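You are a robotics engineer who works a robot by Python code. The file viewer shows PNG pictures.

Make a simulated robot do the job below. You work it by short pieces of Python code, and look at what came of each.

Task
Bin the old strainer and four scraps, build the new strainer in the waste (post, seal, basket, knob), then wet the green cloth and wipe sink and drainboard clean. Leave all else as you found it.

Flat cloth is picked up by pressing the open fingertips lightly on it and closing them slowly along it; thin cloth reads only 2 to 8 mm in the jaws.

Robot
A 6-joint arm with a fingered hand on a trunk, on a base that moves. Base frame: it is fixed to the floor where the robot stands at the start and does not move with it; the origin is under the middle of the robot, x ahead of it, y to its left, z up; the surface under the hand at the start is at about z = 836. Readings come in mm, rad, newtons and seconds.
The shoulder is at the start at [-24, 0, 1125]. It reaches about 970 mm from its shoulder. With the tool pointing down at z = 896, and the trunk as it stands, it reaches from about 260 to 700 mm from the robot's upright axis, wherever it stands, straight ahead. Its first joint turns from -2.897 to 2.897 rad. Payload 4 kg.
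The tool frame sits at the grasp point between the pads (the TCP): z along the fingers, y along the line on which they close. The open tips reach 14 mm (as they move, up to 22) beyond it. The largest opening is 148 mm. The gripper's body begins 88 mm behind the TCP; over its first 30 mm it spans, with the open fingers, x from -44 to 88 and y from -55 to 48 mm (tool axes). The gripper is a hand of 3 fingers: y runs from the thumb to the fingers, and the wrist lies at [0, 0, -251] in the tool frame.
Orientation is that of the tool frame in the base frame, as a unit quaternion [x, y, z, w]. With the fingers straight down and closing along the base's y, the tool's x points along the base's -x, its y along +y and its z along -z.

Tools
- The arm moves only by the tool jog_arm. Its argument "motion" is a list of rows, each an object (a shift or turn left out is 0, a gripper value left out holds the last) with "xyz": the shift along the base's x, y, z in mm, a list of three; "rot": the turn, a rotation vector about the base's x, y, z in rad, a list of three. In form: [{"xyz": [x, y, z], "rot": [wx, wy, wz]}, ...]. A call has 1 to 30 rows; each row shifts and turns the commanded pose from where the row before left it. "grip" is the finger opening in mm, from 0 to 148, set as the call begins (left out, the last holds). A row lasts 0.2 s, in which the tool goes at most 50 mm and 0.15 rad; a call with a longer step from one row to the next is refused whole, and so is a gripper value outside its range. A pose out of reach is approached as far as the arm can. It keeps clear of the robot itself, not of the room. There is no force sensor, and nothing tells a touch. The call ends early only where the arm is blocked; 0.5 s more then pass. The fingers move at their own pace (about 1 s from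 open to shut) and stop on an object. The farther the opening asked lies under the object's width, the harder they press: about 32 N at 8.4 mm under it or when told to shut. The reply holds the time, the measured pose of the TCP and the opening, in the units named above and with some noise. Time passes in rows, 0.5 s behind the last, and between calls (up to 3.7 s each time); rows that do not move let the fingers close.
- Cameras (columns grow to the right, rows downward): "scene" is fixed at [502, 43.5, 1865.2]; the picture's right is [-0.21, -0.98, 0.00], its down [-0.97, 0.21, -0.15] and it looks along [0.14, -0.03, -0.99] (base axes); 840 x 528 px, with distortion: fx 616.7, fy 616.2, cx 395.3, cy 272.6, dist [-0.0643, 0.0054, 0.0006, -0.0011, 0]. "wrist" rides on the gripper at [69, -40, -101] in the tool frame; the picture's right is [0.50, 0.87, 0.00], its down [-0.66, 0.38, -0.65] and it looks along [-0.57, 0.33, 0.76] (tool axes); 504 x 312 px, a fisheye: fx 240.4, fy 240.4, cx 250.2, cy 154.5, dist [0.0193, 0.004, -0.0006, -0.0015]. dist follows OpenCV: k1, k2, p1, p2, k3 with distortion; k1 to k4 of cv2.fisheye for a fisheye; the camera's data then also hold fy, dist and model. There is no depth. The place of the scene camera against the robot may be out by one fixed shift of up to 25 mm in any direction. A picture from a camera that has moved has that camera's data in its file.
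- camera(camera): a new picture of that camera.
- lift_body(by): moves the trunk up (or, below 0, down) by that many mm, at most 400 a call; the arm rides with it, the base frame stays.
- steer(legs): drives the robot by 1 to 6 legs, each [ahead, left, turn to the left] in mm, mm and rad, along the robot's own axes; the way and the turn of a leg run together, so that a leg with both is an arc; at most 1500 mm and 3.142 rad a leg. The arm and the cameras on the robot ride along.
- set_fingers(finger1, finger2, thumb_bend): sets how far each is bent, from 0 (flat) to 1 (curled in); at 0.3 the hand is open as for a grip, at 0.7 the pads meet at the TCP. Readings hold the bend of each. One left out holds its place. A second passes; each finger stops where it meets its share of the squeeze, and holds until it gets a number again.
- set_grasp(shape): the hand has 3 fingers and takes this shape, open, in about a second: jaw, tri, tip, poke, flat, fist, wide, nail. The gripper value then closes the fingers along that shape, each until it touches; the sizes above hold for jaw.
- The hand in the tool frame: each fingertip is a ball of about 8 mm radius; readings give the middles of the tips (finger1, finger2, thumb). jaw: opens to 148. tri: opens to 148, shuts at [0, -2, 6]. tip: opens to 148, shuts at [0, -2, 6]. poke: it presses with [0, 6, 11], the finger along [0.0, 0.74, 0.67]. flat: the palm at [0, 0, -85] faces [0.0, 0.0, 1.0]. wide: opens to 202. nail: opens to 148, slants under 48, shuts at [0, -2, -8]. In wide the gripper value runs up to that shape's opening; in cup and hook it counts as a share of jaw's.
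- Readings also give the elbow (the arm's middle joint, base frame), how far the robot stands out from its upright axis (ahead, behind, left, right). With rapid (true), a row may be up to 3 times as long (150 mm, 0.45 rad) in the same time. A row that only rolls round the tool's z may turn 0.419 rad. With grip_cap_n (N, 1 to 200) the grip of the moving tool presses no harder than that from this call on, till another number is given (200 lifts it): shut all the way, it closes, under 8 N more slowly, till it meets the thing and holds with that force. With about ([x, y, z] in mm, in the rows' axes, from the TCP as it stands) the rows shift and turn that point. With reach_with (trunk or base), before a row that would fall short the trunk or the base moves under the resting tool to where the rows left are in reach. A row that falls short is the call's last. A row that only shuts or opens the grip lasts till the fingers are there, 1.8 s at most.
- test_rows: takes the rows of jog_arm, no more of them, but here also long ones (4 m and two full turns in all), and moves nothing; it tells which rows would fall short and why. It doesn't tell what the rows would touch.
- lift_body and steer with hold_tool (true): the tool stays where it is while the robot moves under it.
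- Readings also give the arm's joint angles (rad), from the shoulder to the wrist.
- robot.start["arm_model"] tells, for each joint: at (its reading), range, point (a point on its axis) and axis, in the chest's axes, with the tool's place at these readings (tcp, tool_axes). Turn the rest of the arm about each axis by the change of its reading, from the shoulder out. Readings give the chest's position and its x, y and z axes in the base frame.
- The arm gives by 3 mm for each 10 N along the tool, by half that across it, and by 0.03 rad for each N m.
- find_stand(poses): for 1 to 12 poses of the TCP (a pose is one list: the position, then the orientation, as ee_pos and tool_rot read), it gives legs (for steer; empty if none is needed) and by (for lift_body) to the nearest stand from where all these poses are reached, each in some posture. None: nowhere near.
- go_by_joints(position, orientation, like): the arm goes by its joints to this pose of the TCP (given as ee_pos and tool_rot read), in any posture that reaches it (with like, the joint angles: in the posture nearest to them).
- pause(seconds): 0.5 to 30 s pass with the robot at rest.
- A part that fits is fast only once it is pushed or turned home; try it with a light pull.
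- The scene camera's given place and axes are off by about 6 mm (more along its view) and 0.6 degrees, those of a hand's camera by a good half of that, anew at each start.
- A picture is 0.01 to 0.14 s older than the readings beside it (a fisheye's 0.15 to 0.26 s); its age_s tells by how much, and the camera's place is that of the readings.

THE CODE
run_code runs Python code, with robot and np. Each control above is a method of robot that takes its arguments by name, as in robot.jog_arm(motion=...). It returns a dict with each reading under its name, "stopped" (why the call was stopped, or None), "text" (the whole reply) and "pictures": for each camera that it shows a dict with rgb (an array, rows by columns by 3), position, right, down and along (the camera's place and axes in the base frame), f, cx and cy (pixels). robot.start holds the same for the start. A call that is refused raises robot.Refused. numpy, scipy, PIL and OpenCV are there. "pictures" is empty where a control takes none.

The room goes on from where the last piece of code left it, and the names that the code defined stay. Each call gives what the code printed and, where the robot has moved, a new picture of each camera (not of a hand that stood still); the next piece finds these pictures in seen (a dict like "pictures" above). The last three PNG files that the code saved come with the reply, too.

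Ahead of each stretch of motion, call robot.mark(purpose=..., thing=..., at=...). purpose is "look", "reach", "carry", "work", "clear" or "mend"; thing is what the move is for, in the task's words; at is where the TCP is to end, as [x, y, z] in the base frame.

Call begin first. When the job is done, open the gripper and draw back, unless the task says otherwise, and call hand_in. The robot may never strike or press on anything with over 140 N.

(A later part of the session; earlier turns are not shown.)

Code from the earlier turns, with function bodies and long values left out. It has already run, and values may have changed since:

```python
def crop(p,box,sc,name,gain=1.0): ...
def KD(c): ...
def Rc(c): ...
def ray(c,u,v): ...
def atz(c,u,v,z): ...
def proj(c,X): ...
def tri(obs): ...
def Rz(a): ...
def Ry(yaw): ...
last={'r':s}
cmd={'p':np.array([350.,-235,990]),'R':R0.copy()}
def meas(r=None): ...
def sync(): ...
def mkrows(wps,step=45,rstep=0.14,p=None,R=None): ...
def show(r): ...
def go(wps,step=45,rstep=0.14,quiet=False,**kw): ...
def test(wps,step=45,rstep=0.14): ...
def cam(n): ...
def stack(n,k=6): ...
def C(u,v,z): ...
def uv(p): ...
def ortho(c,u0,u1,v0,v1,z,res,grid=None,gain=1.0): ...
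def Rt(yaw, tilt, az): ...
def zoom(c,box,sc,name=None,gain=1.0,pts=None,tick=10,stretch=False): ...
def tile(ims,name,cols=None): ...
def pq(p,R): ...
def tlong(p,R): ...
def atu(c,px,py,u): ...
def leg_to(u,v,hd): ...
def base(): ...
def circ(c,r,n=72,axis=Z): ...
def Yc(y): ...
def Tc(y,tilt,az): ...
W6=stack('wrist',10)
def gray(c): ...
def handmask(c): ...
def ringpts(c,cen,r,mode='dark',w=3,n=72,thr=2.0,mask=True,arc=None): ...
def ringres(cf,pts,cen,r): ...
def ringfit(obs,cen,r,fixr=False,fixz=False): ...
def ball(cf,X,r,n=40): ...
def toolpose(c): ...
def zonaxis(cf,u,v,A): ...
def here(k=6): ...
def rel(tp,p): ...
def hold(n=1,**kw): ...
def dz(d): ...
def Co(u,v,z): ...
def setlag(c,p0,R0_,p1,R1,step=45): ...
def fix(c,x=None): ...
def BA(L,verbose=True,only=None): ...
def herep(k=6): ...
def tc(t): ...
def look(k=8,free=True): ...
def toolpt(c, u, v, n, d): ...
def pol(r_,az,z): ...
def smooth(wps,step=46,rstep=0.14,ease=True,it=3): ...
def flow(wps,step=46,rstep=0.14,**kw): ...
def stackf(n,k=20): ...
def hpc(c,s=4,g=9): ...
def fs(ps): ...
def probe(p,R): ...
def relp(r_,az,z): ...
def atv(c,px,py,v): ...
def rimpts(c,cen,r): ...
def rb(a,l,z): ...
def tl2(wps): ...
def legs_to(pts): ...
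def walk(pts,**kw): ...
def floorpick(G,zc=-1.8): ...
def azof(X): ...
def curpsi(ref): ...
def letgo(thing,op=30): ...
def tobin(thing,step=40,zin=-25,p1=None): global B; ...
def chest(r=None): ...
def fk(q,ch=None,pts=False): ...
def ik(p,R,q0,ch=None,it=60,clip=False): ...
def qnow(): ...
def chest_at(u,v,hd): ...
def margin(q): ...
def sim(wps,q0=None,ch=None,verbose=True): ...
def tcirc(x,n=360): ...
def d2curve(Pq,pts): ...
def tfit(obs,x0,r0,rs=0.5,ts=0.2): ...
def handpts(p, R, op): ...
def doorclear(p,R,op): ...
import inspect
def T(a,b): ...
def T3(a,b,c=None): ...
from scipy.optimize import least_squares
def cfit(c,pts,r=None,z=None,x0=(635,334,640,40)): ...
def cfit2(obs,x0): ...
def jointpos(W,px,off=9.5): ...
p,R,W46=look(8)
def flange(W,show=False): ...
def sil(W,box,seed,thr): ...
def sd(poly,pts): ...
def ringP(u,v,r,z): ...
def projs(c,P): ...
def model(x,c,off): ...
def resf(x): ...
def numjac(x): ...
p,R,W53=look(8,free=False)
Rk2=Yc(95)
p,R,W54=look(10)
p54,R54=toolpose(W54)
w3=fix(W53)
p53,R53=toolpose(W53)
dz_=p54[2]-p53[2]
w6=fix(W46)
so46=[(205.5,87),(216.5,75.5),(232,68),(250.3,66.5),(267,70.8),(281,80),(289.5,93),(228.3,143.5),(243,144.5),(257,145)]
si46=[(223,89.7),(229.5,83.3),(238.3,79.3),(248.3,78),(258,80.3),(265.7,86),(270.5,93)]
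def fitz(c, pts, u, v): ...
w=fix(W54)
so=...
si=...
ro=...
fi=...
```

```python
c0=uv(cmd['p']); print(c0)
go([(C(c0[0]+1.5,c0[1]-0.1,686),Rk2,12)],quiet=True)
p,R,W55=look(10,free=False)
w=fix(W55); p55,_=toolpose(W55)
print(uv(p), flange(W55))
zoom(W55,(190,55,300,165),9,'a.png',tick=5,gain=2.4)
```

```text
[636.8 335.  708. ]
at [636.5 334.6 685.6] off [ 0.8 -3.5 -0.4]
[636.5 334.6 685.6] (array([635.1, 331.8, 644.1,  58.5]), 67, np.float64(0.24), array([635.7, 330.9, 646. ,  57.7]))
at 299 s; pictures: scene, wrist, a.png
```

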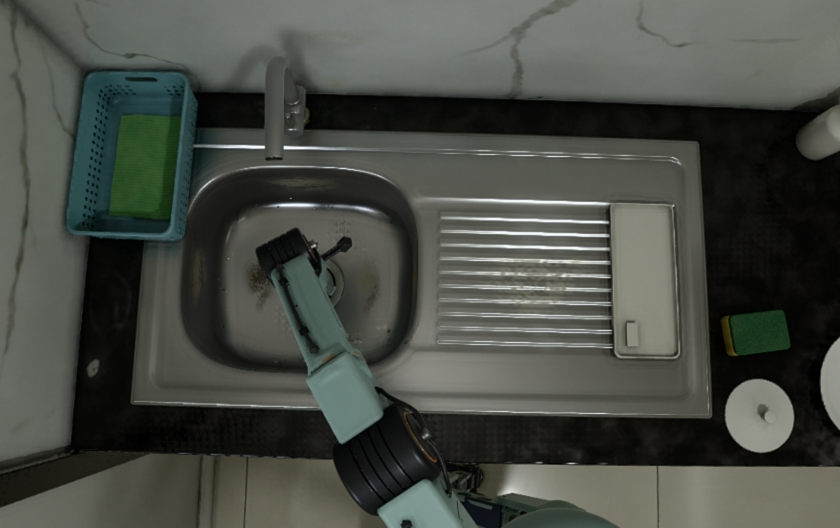

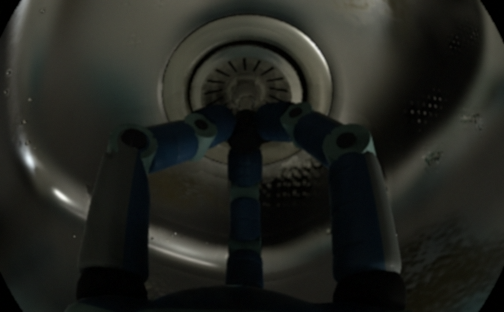

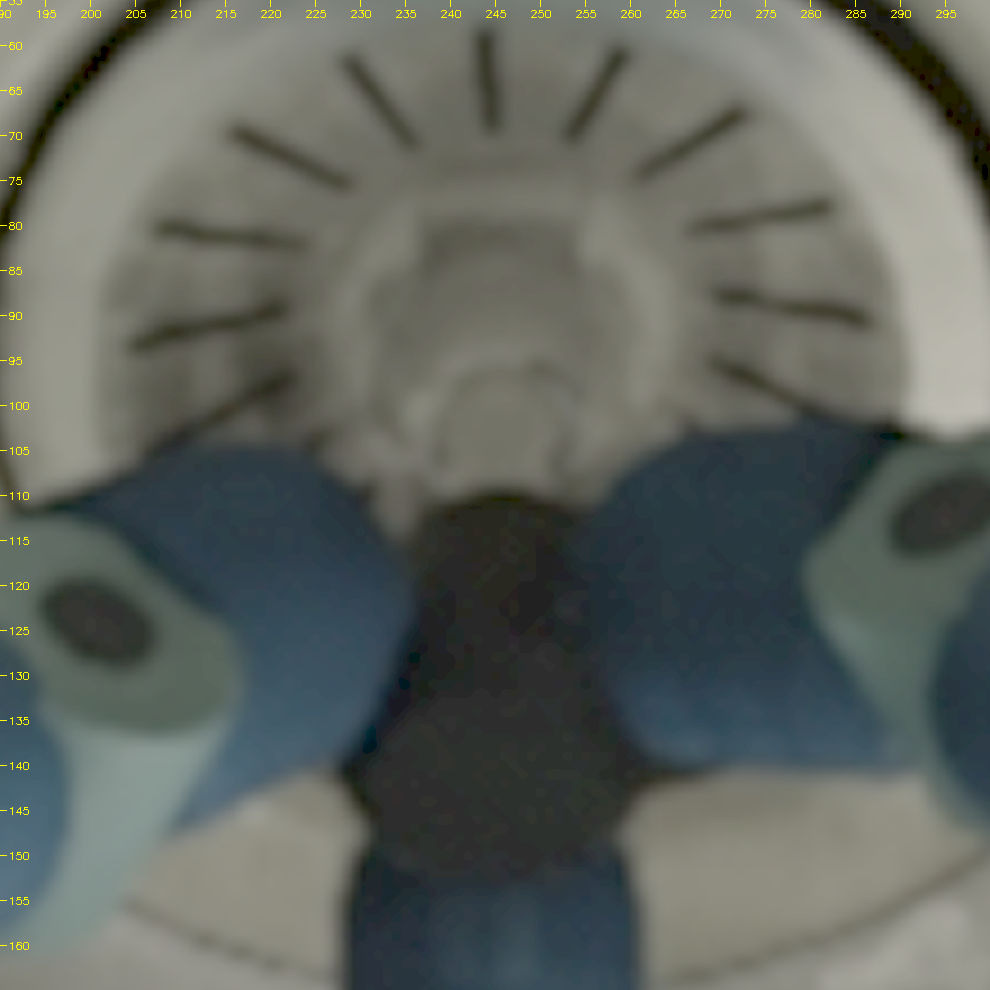

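```python
c0=uv(cmd['p'])
go([(C(c0[0],c0[1],672),Rk2,4)])
p,R,W56=look(10,free=False)
print(uv(p), flange(W56), last['r']['opening'], last['r']['fingertips'])
zoom(W56,(190,55,300,165),9,'a.png',tick=5,gain=2.4)
```

```text
t 299.9 pos [696.9 181.3 673.5] err [-0.9  0.4  1.5] rerr [-0.2  0.  -0.4] open 18.3 stopped None 
   q [0.925, 1.218, 0.0, 0.848, 0.176, 0.972, -2.702] base [74.0, -27.1, 1.313] trunk [-187.0, 130.0] elbow [405.0, 86.1, 1086.5]
at [636.6 336.7 672.3] off [ 0.8 -3.5 -0.4]
[636.6 336.7 672.3] (array([636.1, 334. , 644.3,  58.5]), 79, np.float64(0.21), array([636.7, 333.2, 646. ,  57.7])) 18.3 [[13.3, 7.0, 4.8], [-12.2, 7.2, 4.3], [0.1, -14.1, 3.6]]
at 300 s; pictures: scene, wrist, a.png
```

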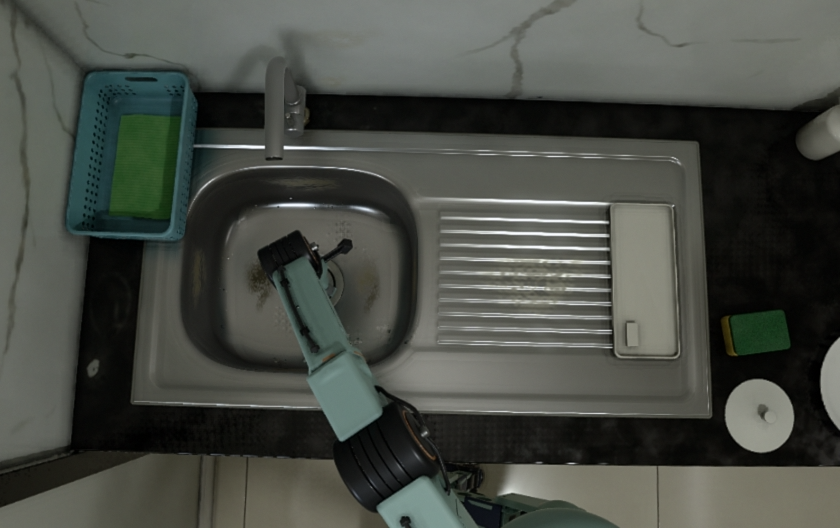

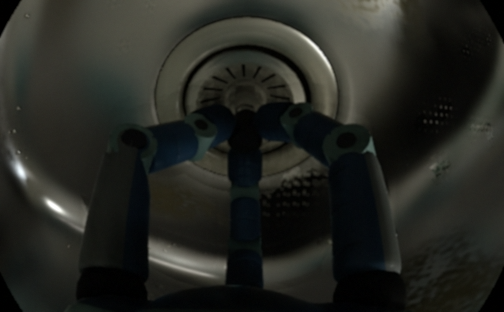

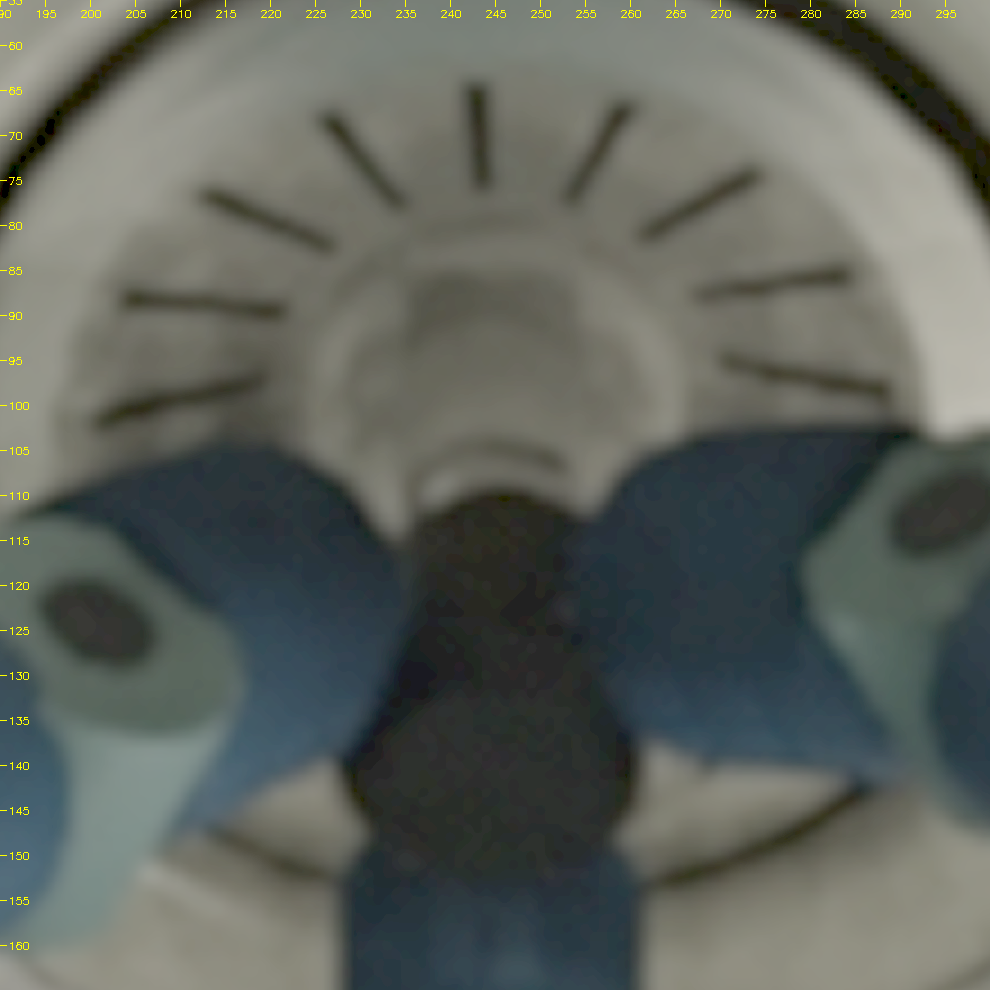

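```python
robot.mark(purpose='work',thing='knob',at=[float(x) for x in C(636.5,336.5,663)])
c0=uv(cmd['p'])
go([(C(c0[0],c0[1],659.5),Rk2,3.2)],grip_cap_n=28)
p,R,W57=look(10,free=False)
print(uv(p), flange(W57), last['r']['opening'], last['r']['fingertips'])
tile([zoom(x,(190,55,300,175),7,None,tick=5,gain=2.4) for x in (W56,W57)],'a.png',cols=2)
```

```text
t 301.6 pos [697.3 181.2 661.9] err [-0.5  0.3  2.4] rerr [-0.2  0.  -0.4] open 18.2 stopped None 
   q [0.923, 1.246, 0.0, 0.824, 0.176, 0.969, -2.7] base [74.0, -27.1, 1.313] trunk [-187.0, 130.0] elbow [408.0, 88.0, 1078.4]
at [637.7 335.  662.4] off [ 0.8 -3.5 -0.4]
[637.7 335.  662.4] (array([636.7, 332.6, 645.2,  58.5]), 76, np.float64(0.25), array([636.9, 332.1, 646. ,  58.1])) 18.4 [[11.4, 7.0, 3.1], [-10.0, 6.2, 3.9], [0.5, -12.5, 4.8]]
at 302 s; pictures: scene, wrist, a.png
```

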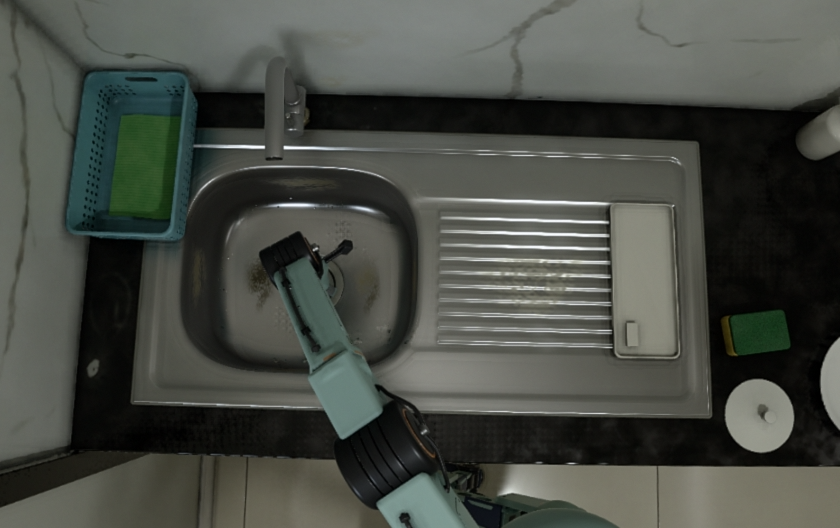

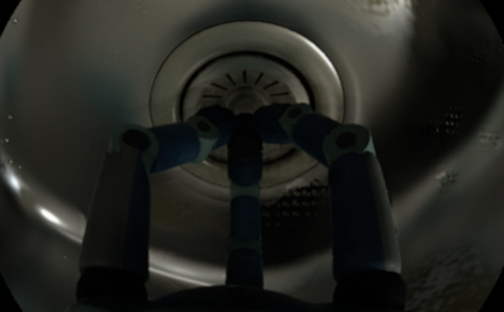

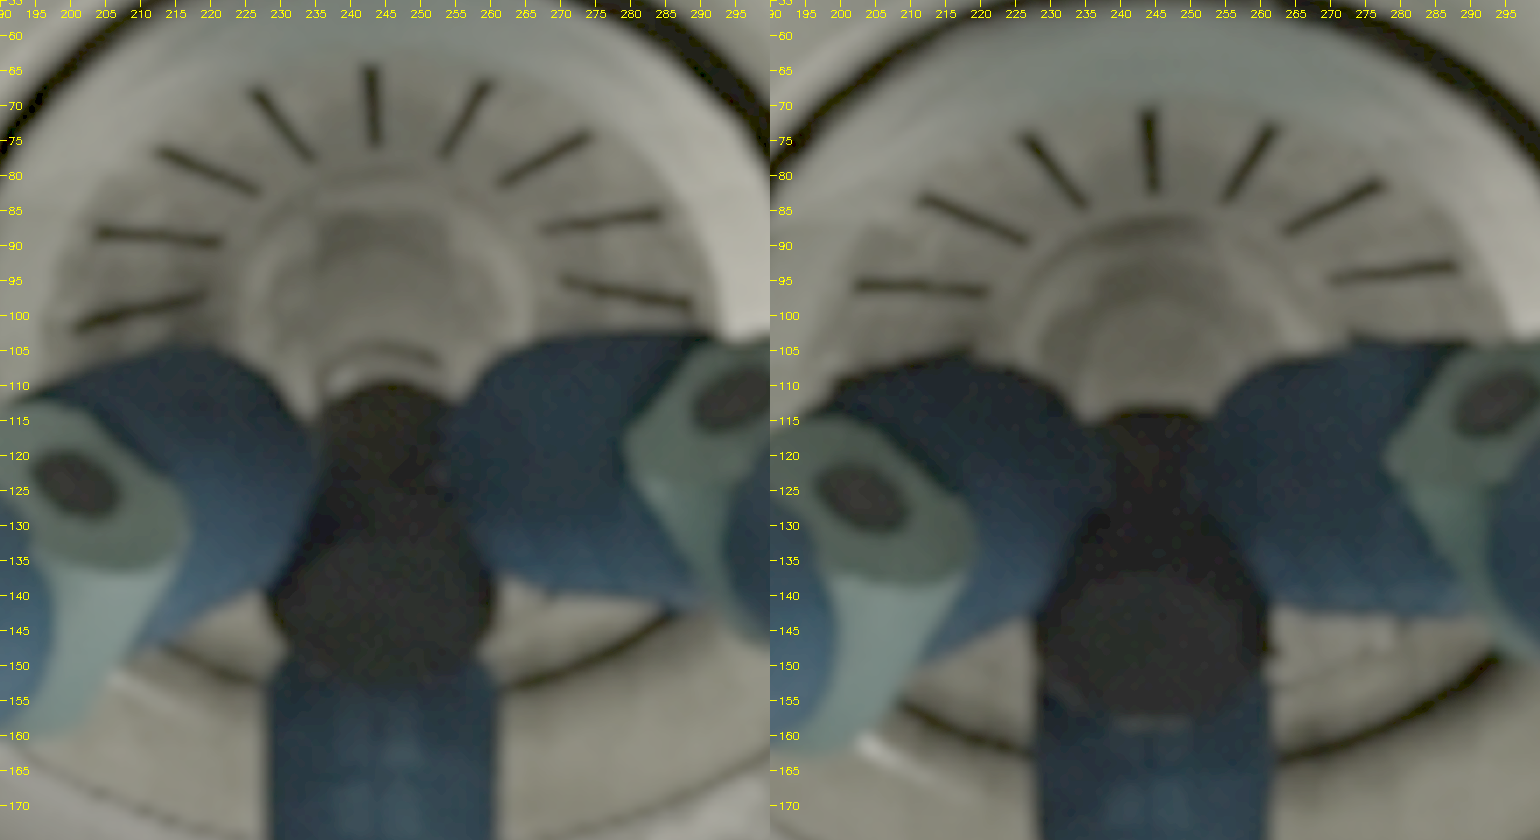

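```python
robot.mark(purpose='work',thing='knob',at=[float(x) for x in C(636.5,336.5,671)])
c0=uv(cmd['p'])
go([(C(c0[0],c0[1],672),Rk2,4.2)])
p,R,W58=look(10,free=False)
print(uv(p), flange(W58), last['r']['opening'], last['r']['fingertips'])
tile([zoom(x,(180,35,310,175),6,None,tick=5,gain=2.4) for x in (W56,W58)],'a.png',cols=2)
```

```text
t 303.1 pos [697.5 181.6 673.2] err [-0.3  0.7  1.2] rerr [-0.1 -0.1 -0.2] open 18.4 stopped None 
   q [0.925, 1.22, 0.0, 0.848, 0.176, 0.972, -2.702] base [74.0, -27.1, 1.313] trunk [-187.0, 130.0] elbow [407.0, 87.3, 1086.6]
at [635.9 336.1 670.2] off [ 0.8 -3.5 -0.4]
[635.9 336.1 670.2] (array([635.2, 333.7, 642.7,  58.5]), 78, np.float64(0.19), array([636.3, 332.1, 646. ,  57. ])) 18.4 [[11.4, 7.0, 3.1], [-10.0, 6.2, 3.9], [0.5, -12.5, 4.8]]
at 304 s; pictures: scene, wrist, a.png
```

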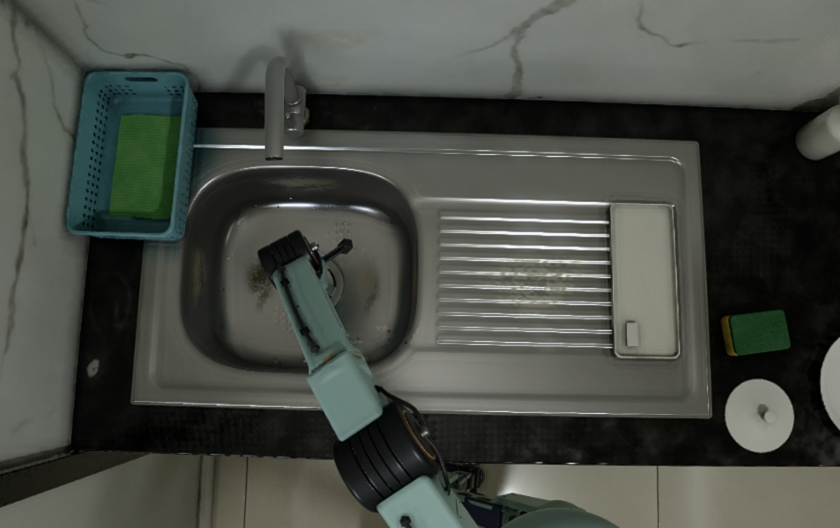

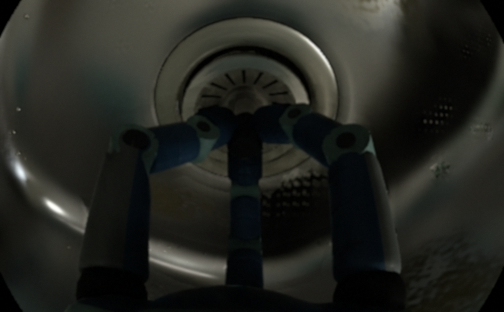

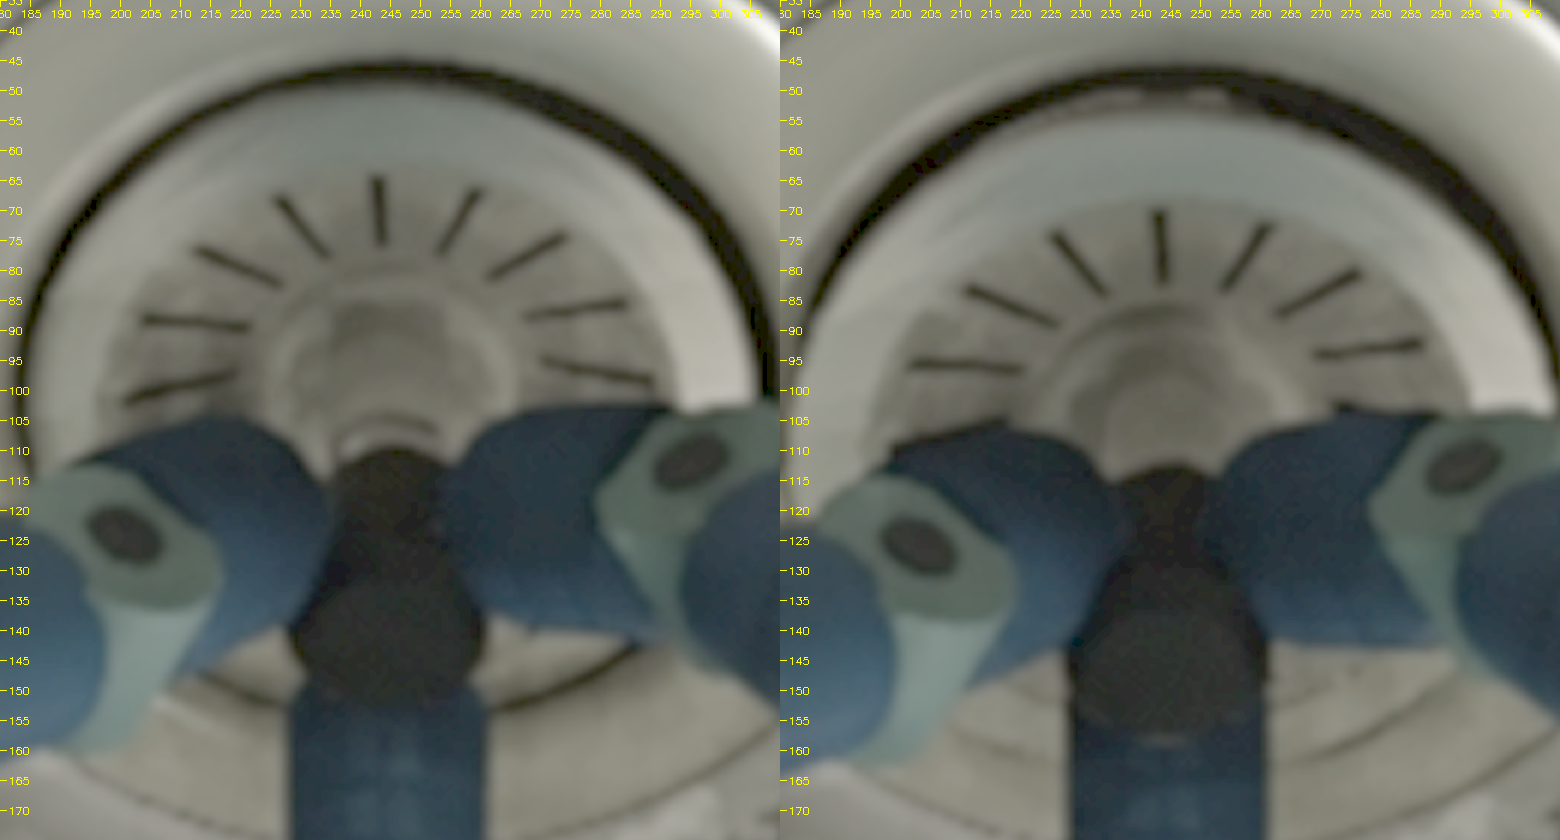

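```python
c0=uv(cmd['p'])
go([(C(c0[0],c0[1]-0.5,660.5),Rk2,4)],quiet=True)
robot.mark(purpose='clear',thing='knob',at=[float(x) for x in C(636.5,336.5,715)])
hold(2,grip=36,grip_cap_n=200)
go([(C(c0[0],c0[1],715),Rk2,28)],quiet=True)
p,R,W59=look(10)
print(uv(p), flange(W59), last['r']['opening'])
zoom(W59,(160,0,330,140),7,'a.png',tick=5,gain=2.2)
# earlier views of the tap
ims=[]
tip=C(860,346.6,925)
for k,v_ in list(globals().items()):
    if isinstance(v_,dict) and 'rgb' in v_ and k[0]=='W':
        try:
            c=fix(v_); q=np.array(proj(c,tip)).ravel()
            d=tip-np.array(c['position'])
            if 5<q[0]<499 and 5<q[1]<307 and d@np.array(c['along'])>0: print(k,q,np.linalg.norm(d).round())
        except Exception as e: pass
```

```text
at [638.6 335.4 715.5] off [-0.5 -0.4 -0.5]
[638.6 335.4 715.5] (array([636.6, 332.1, 645.6,  58.5]), 80, np.float64(0.32), array([636.7, 331.9, 646. ,  58.4])) 35.9
W2 [307.8 298.8] 734.0
W6 [252.5 181.3] 499.0
at 307 s; pictures: scene, wrist, a.png
```

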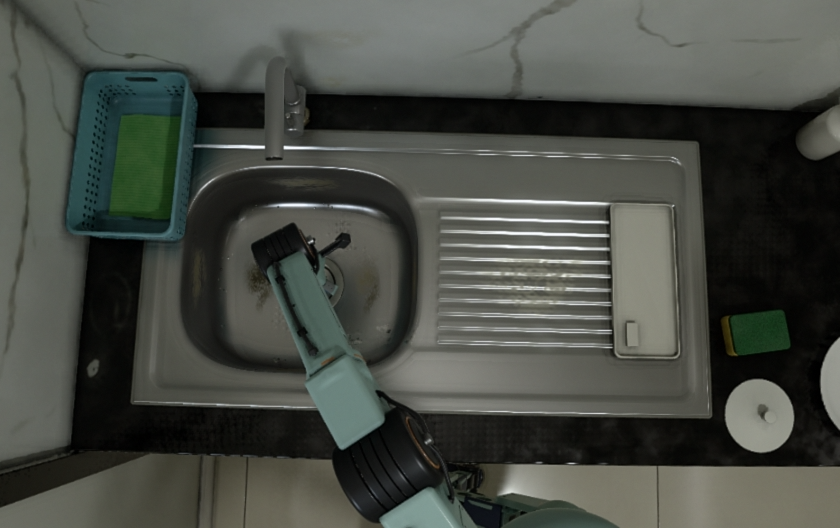

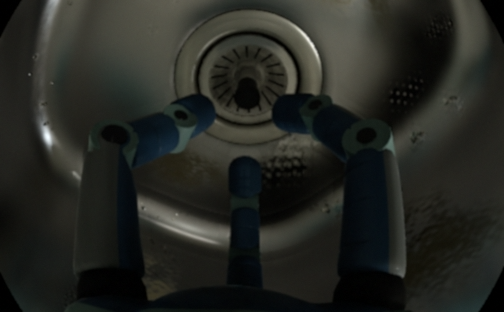

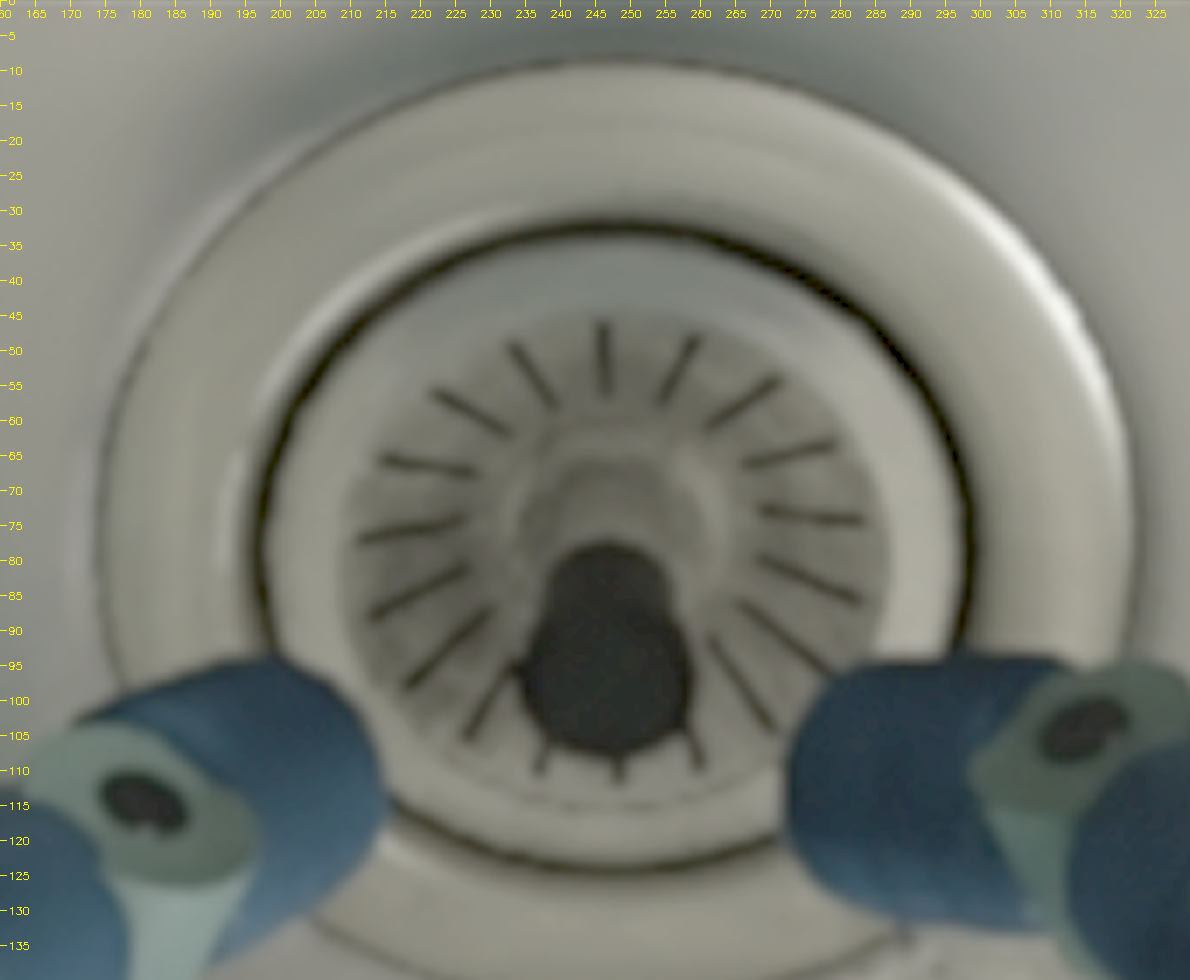

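```python
S16=stack('scene',14)
zoom(S16,(245,40,335,175),8,'a.png',tick=10,gain=1.5)
zoom(W6,(190,120,320,240),8,'b.png',tick=10,gain=1.5)
zoom(S16,(55,55,215,255),5,'c.png',tick=10,gain=1.4)
print(uv(np.array(W6['position'])))
```

```text
[ 409.2  169.8 1050.5]
at 307 s; pictures: a.png, b.png, c.png
```

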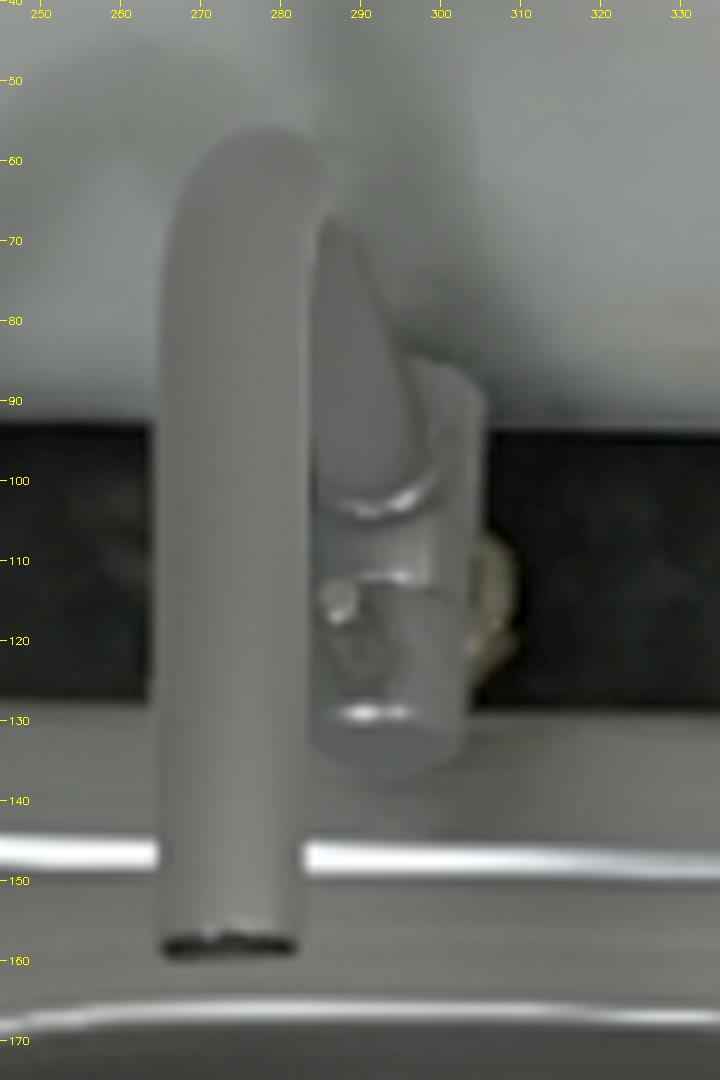

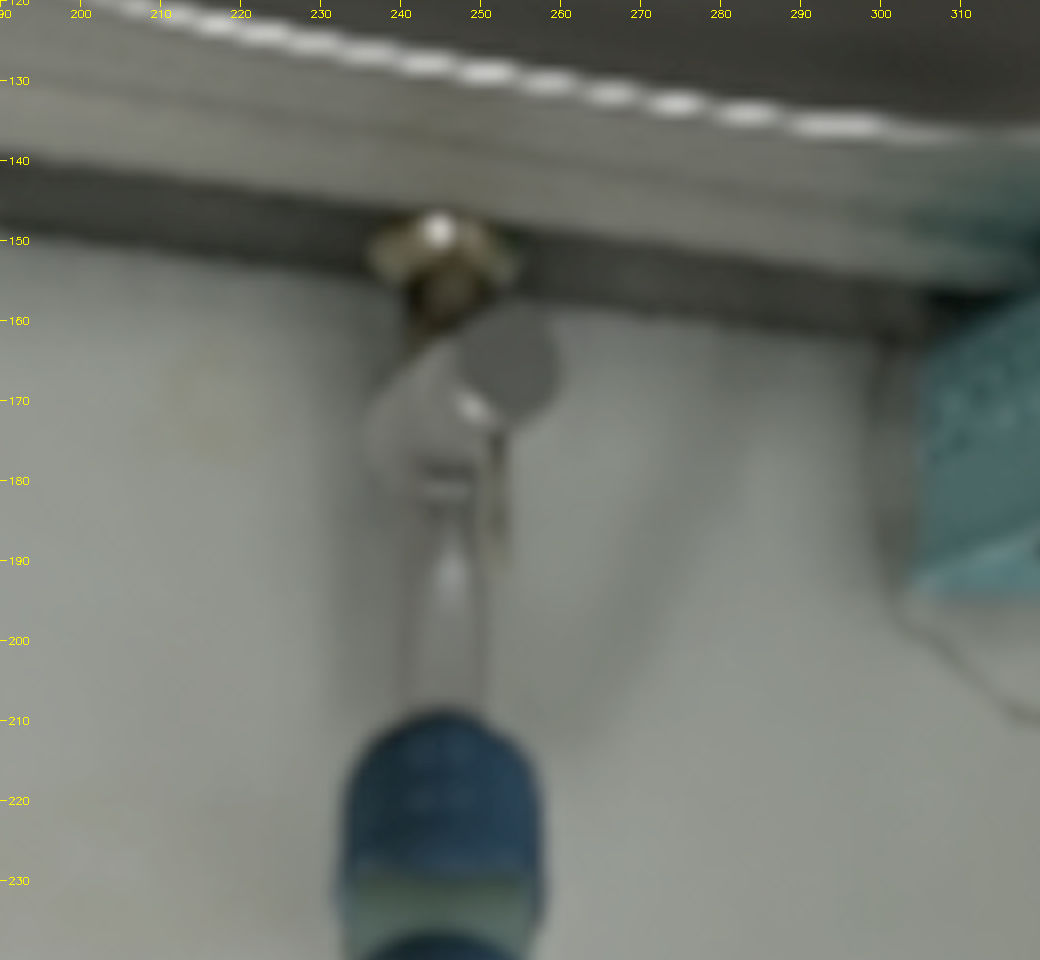

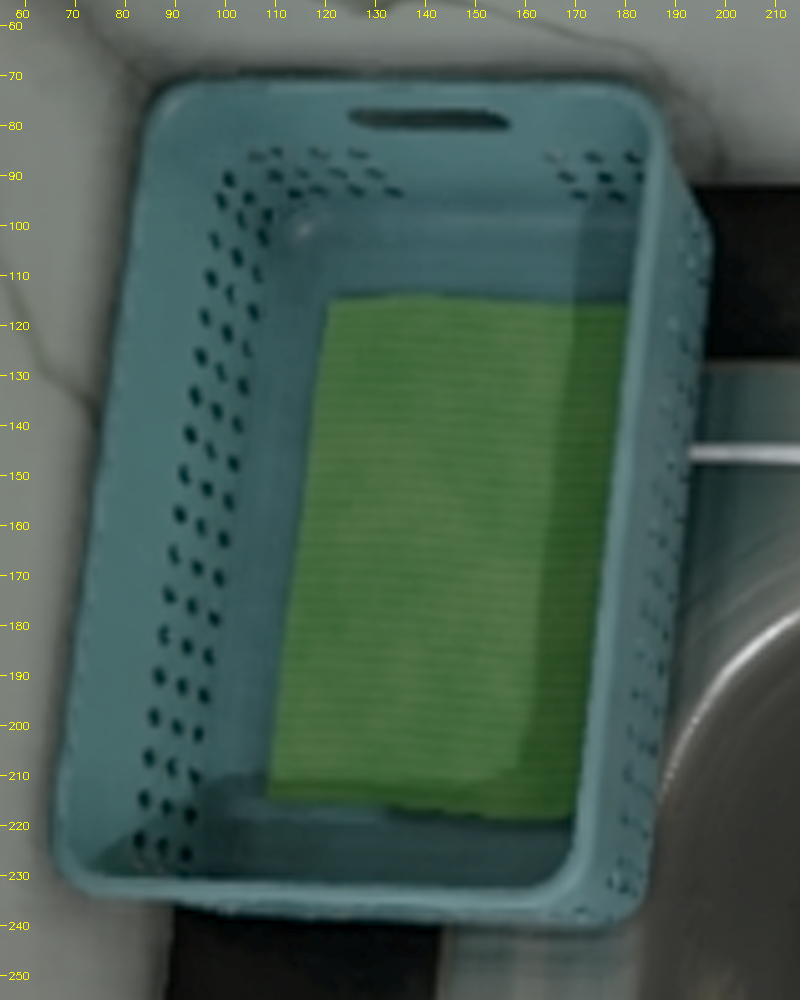

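```python
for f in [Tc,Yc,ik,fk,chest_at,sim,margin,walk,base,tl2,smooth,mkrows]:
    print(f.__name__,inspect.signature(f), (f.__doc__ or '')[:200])
print(base(), qnow())
def cu(vec):  # counter-frame direction -> base frame
    return C(vec[0],vec[1],vec[2])-C(0,0,0)
def uc(vec): 
    return uv(np.array(vec)+C(0,0,0))
R=Tc(-89,45,-59)
print('z',np.round(uc(R[:,2]),2).tolist(),'cam',uc(R@np.array([69,-40,-101.])))
```

```text
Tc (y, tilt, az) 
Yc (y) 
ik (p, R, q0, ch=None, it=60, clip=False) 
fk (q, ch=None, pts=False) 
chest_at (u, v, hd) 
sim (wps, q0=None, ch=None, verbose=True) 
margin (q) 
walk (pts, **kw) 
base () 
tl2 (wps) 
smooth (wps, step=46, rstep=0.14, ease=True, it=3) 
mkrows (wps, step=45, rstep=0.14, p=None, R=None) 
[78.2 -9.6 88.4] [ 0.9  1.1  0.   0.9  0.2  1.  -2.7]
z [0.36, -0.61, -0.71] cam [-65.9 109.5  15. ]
at 307 s; pictures: none, as the robot has not moved
```

```python
np.set_printoptions(precision=2,suppress=True)
ch2=chest_at(84,425,98)
print(ch2)
q0=qnow().copy()
def tryik(nm,p,R,q0,ch=ch2):
    out=ik(p,R,q0,ch)
    print(nm,out)
    return out
Rt=Tc(-89,45,-59)
o=tryik('tap',C(858,349,938),Rt,np.array([1.5,0.8,0,1.2,-0.5,0.6,0.5]))
o=tryik('cloth',C(772,602,856),Yc(-210),np.array([1.4,1.2,0,0.6,0.2,1.3,2.3]))
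o=tryik('drain',C(620,-150,850),Tc(-120,20,-47),np.array([2.5,1.0,0,0.9,0.2,1.0,0]))
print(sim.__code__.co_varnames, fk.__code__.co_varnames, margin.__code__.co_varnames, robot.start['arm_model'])
```

```text
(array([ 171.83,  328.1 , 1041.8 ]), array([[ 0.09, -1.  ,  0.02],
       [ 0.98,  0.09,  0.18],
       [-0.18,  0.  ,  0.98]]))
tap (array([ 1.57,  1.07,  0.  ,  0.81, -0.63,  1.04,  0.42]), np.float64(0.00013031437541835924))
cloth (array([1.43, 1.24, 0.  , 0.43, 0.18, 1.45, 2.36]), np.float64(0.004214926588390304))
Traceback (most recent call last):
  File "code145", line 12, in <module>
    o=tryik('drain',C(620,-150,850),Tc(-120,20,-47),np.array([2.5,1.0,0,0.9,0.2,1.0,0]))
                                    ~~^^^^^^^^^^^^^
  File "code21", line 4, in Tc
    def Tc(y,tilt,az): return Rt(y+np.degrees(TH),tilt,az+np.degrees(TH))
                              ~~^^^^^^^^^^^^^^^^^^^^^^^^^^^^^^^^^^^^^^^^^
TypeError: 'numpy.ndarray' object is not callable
at 307 s; pictures: none, as the robot has not moved
```

```python
from scipy.spatial.transform import Rotation as Rot
R_tap=Rt.copy()
def Tc(y,tilt,az):
    d=cu([np.cos(np.radians(az)),np.sin(np.radians(az)),0])
    ax=np.cross([0,0,-1.],d)
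    return Rot.from_rotvec(ax*np.radians(tilt)).as_matrix()@Yc(y)
print(np.abs(Tc(-89,45,-59)-R_tap).max())
o=tryik('drain',C(620,-150,850),Tc(-120,20,-47),np.array([2.5,1.0,0,0.9,0.2,1.0,0]))
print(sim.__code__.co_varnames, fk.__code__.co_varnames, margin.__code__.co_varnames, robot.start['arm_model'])
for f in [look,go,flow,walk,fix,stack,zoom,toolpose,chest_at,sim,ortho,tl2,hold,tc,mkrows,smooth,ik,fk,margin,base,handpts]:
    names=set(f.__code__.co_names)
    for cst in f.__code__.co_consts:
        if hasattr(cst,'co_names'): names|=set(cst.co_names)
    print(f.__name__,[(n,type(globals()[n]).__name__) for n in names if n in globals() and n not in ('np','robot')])
```

```text
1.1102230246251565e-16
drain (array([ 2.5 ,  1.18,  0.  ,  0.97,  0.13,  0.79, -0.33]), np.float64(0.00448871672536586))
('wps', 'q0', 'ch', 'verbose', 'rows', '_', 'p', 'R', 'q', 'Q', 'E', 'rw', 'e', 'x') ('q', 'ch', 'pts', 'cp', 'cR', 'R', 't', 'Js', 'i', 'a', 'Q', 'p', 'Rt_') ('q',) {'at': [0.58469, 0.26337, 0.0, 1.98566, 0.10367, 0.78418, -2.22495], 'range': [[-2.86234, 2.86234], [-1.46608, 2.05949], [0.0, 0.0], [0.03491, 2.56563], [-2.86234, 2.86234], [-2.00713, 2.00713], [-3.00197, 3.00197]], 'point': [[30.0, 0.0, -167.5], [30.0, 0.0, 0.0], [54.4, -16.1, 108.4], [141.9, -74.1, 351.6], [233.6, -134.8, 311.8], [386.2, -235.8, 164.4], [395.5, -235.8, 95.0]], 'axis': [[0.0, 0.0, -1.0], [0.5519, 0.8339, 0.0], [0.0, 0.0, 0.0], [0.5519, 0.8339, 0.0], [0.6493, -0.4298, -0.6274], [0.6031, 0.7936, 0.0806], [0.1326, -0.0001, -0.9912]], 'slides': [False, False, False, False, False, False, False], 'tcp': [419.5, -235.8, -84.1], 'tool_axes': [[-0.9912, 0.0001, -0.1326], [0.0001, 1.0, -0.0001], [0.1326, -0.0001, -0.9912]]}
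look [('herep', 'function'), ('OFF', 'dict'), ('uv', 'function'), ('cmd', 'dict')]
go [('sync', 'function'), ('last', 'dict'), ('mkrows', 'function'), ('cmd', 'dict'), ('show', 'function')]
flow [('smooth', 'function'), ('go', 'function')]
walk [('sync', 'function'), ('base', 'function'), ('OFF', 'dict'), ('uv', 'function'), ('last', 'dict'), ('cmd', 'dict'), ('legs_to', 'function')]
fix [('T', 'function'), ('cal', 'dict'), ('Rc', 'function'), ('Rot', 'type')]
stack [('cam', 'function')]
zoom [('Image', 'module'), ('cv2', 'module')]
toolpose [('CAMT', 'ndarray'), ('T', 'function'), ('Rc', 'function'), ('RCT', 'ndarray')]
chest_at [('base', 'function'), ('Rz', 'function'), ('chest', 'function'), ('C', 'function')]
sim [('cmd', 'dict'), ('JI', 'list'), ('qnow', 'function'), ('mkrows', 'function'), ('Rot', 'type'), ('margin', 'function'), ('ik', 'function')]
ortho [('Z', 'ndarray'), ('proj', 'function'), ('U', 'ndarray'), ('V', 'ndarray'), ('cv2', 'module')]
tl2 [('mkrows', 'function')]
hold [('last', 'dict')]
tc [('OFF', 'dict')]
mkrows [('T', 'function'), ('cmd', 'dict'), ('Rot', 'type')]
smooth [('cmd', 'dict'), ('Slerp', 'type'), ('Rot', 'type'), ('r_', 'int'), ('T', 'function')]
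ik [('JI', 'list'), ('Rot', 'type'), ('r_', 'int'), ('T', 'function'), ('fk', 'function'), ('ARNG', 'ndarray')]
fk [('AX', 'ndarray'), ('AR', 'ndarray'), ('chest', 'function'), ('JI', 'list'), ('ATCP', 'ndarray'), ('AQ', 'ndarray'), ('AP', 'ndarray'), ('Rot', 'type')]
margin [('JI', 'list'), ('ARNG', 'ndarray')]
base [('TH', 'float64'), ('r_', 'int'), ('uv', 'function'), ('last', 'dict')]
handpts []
at 307 s; pictures: none, as the robot has not moved
```

```python
robot.mark(purpose='reach',thing='tap lever',at=[float(x) for x in C(858,350,941)])
flow([(C(632,335,850),Yc(45)),(C(605,345,945),Yc(-5))],grip=30)
r=walk([(84,425,98)],hold_tool=True)
print(base(), uv(meas()[0]), uv(cmd['p']), last['r']['stopped'])
```

```text
t 310.3 pos [666.7 197.7 945.3] err [-0.92 -0.62  0.3 ] rerr [-0.06  0.36 -0.38] open 29.9 stopped None 
   q [0.948, 0.771, 0.0, 0.934, 0.155, 1.333, -0.913] base [74.0, -27.1, 1.313] trunk [-187.0, 130.0] elbow [343.7, 78.2, 1243.3]
walk t 319.4 base [ 84.65 427.98  97.83] tcp [604.02 344.24 946.3 ] stopped None open 29.9 [260.0, 311.0, 365.0, 568.0]
[ 84.65 427.98  97.83] [604.02 344.24 946.3 ] [604.02 344.24 946.3 ] None
at 319 s; pictures: scene, wrist
```

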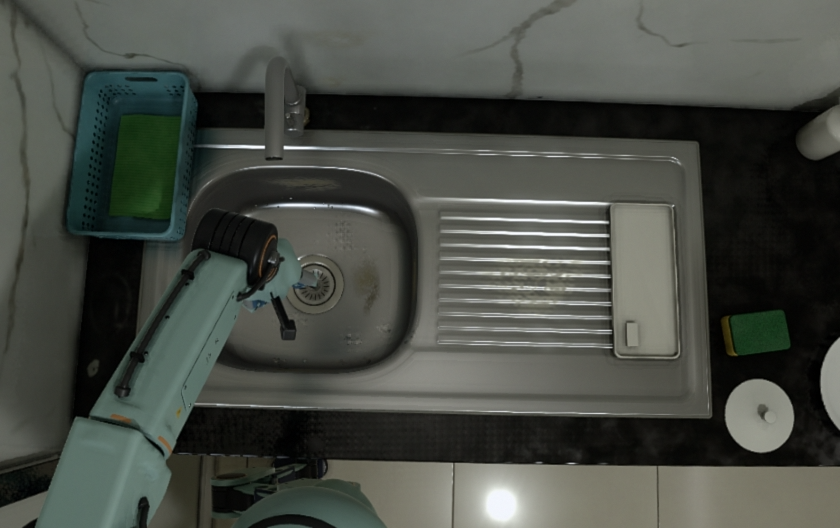

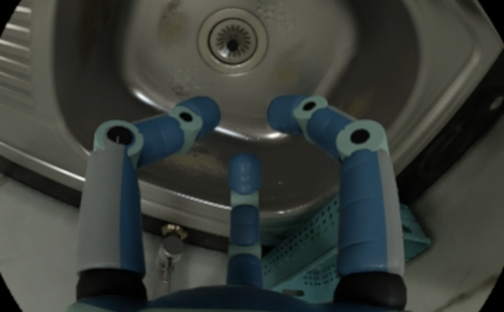

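```python
W60=stack('wrist',12); S17=stack('scene',10)
print(flange(W60))
w=fix(W60)
ptsx=[tuple(np.array(proj(w,C(*q))).ravel()) for q in [(853,346.5,891),(860,346.6,947),(905,347,836),(860,346.6,908)]]
print(ptsx)
zoom(W60,(130,215,220,312),10,'a.png',tick=5,gain=1.6,pts=ptsx)
```

```text
(array([634.87, 330.11, 647.97,  58.5 ]), 89, np.float64(0.32), array([635.36, 330.19, 646.  ,  58.79]))
[(np.float64(174.27759870845603), np.float64(245.31098202763542)), (np.float64(166.69648804562019), np.float64(283.32441908864394)), (np.float64(174.6601514833781), np.float64(229.51723450236528)), (np.float64(171.41423711062595), np.float64(257.6956274631101))]
at 319 s; pictures: a.png
```

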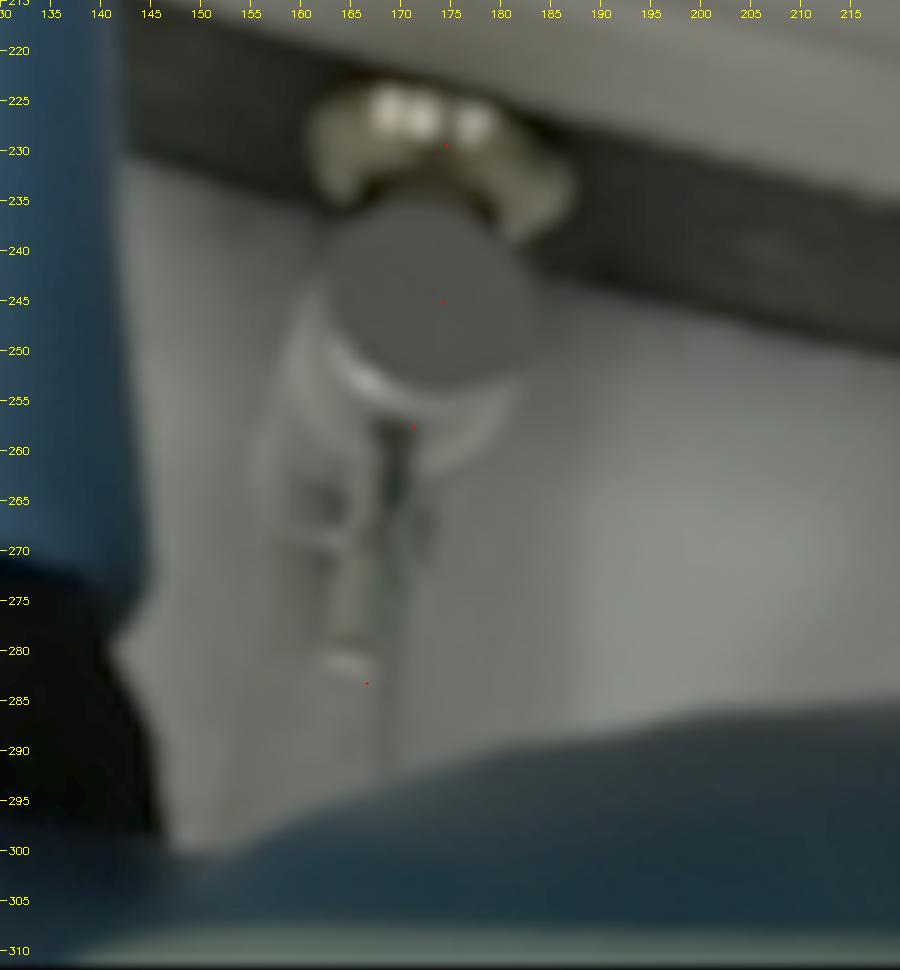

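```python
print(uv(tri([(w,164.6,281),(fix(S17),287.2,115)])[0]), uv(tri([(w,173,244.5),(fix(S17),292.5,133.5)])[0]))
def hand_caps(p,R,op):
    rt=op/2+8
    caps=[]
    for a in (-90,30,150):
        d=np.array([np.cos(np.radians(a)),np.sin(np.radians(a)),0])
        pts=[(rt,6),(rt*0.9+13.2,-16),(rt*0.8+35.5,-43),(38,-105)]
        P=[p+R@(d*r+np.array([0,0,z])) for r,z in pts]
        caps+=[(P[0],P[1],9),(P[1],P[2],11),(P[2],P[3],13)]
    caps.append((p+R@np.array([0,0,-135.]),p+R@np.array([0,0,-251.]),50))
    cm=p+R@np.array([69,-40,-101.]); caps.append((cm,p+R@np.array([75,-43,-115.]),24))
    return caps
def segpts(a,b,n=12): return a+np.linspace(0,1,n)[:,None]*(b-a)
TAPC=[(C(905,345,836),C(905,345,1045),13),(C(905,345,1045),C(880,343,1072),13),(C(880,343,1072),C(748,335,1072),13),(C(770,336,1072),C(770,336,1060),10),(C(868,344,891),C(920,345,891),18)]
BKC=[(C(672,514,935),C(942,514,935),4),(C(672,514,935),C(672,685,935),4),(C(672,685,935),C(942,685,935),4),(C(942,514,935),C(942,685,935),4)]
def clear(p,R,op,obs):
    best=(1e9,None)
    for i,(a,b,r) in enumerate(hand_caps(p,R,op)):
        A=segpts(a,b)
        for j,(c,d,r2) in enumerate(obs):
            Bq=segpts(c,d,30)
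            dd=np.linalg.norm(A[:,None]-Bq[None],axis=2).min()-r-r2
            if dd<best[0]: best=(round(dd,1),(i,j))
    return best
zt=R_tap[:,2]
PIN=C(860,343.5,936)
G=PIN-6*zt
for d in (90,70,50,30,15,0): print(d,uv(G-d*zt),clear(G-d*zt,R_tap,30,TAPC),clear(G-d*zt,R_tap,30,BKC))
wps=[(C(690,440,985),Tc(-55,25,-59)),(G-85*zt+cu([-40,10,0]),R_tap),(G-45*zt,R_tap,25)]
sm=smooth(wps)
print([clear(x[0],x[1],30,TAPC+BKC)[0] for x in sm])
sim(wps)
```

```text
[861.07 344.97 944.4 ] [851.38 345.41 891.27]
90 [ 825.04  401.69 1003.88] (np.float64(29.1), (8, 2)) (np.float64(56.0), (10, 0))
70 [832.32 389.56 989.74] (np.float64(18.7), (8, 2)) (np.float64(43.4), (10, 0))
50 [839.61 377.44 975.6 ] (np.float64(15.0), (8, 2)) (np.float64(33.8), (10, 0))
30 [846.89 365.32 961.46] (np.float64(18.7), (8, 2)) (np.float64(25.6), (10, 0))
15 [852.35 356.23 950.85] (np.float64(20.7), (6, 0)) (np.float64(22.8), (10, 0))
0 [857.81 347.14 940.24] (np.float64(13.4), (3, 4)) (np.float64(23.4), (10, 0))
[np.float64(80.4), np.float64(79.1), np.float64(76.3), np.float64(74.0), np.float64(72.7), np.float64(63.2), np.float64(55.1), np.float64(53.1), np.float64(54.1), np.float64(56.4), np.float64(51.4), np.float64(44.5), np.float64(35.6), np.float64(18.7), np.float64(15.3)]
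rows 15 maxerr 0.0 min margin [1.02, 1.09, 0.85, 2.2, 0.93, 1.27] max dq [0.05, 0.07, 0.11, 0.09, 0.06, 0.22] end [1.53, 0.97, 0.0, 0.88, -0.63, 1.08, 0.43]
at 319 s; pictures: none, as the robot has not moved
```

```python
robot.mark(purpose='reach',thing='tap lever',at=[float(x) for x in G])
flow(wps,grip=30)
p,R,W61=look(10)
print(uv(p), last['r']['opening'])
w=fix(W61)
ptsx=[tuple(np.array(proj(w,C(*q))).ravel()) for q in [(852,344,891),(860.5,344,945),(860.5,344,908)]]
zoom(W61,(170,30,330,200),6,'a.png',tick=5,gain=1.5,pts=ptsx)
```

```text
t 322.8 pos [904.9 174.2 970.1] err [ 0.36  1.03 -1.96] rerr [ 0.23 -0.    0.16] open 29.9 stopped None 
   q [1.534, 0.976, 0.0, 0.878, -0.627, 1.073, 0.431] base [179.8, 397.5, 1.478] trunk [-187.0, 130.0] elbow [507.3, 369.0, 1207.9]
at [841.85 374.06 970.22] off [-0.34  0.44  1.85]
[841.85 374.06 970.22] 29.9
at 323 s; pictures: scene, wrist, a.png
```

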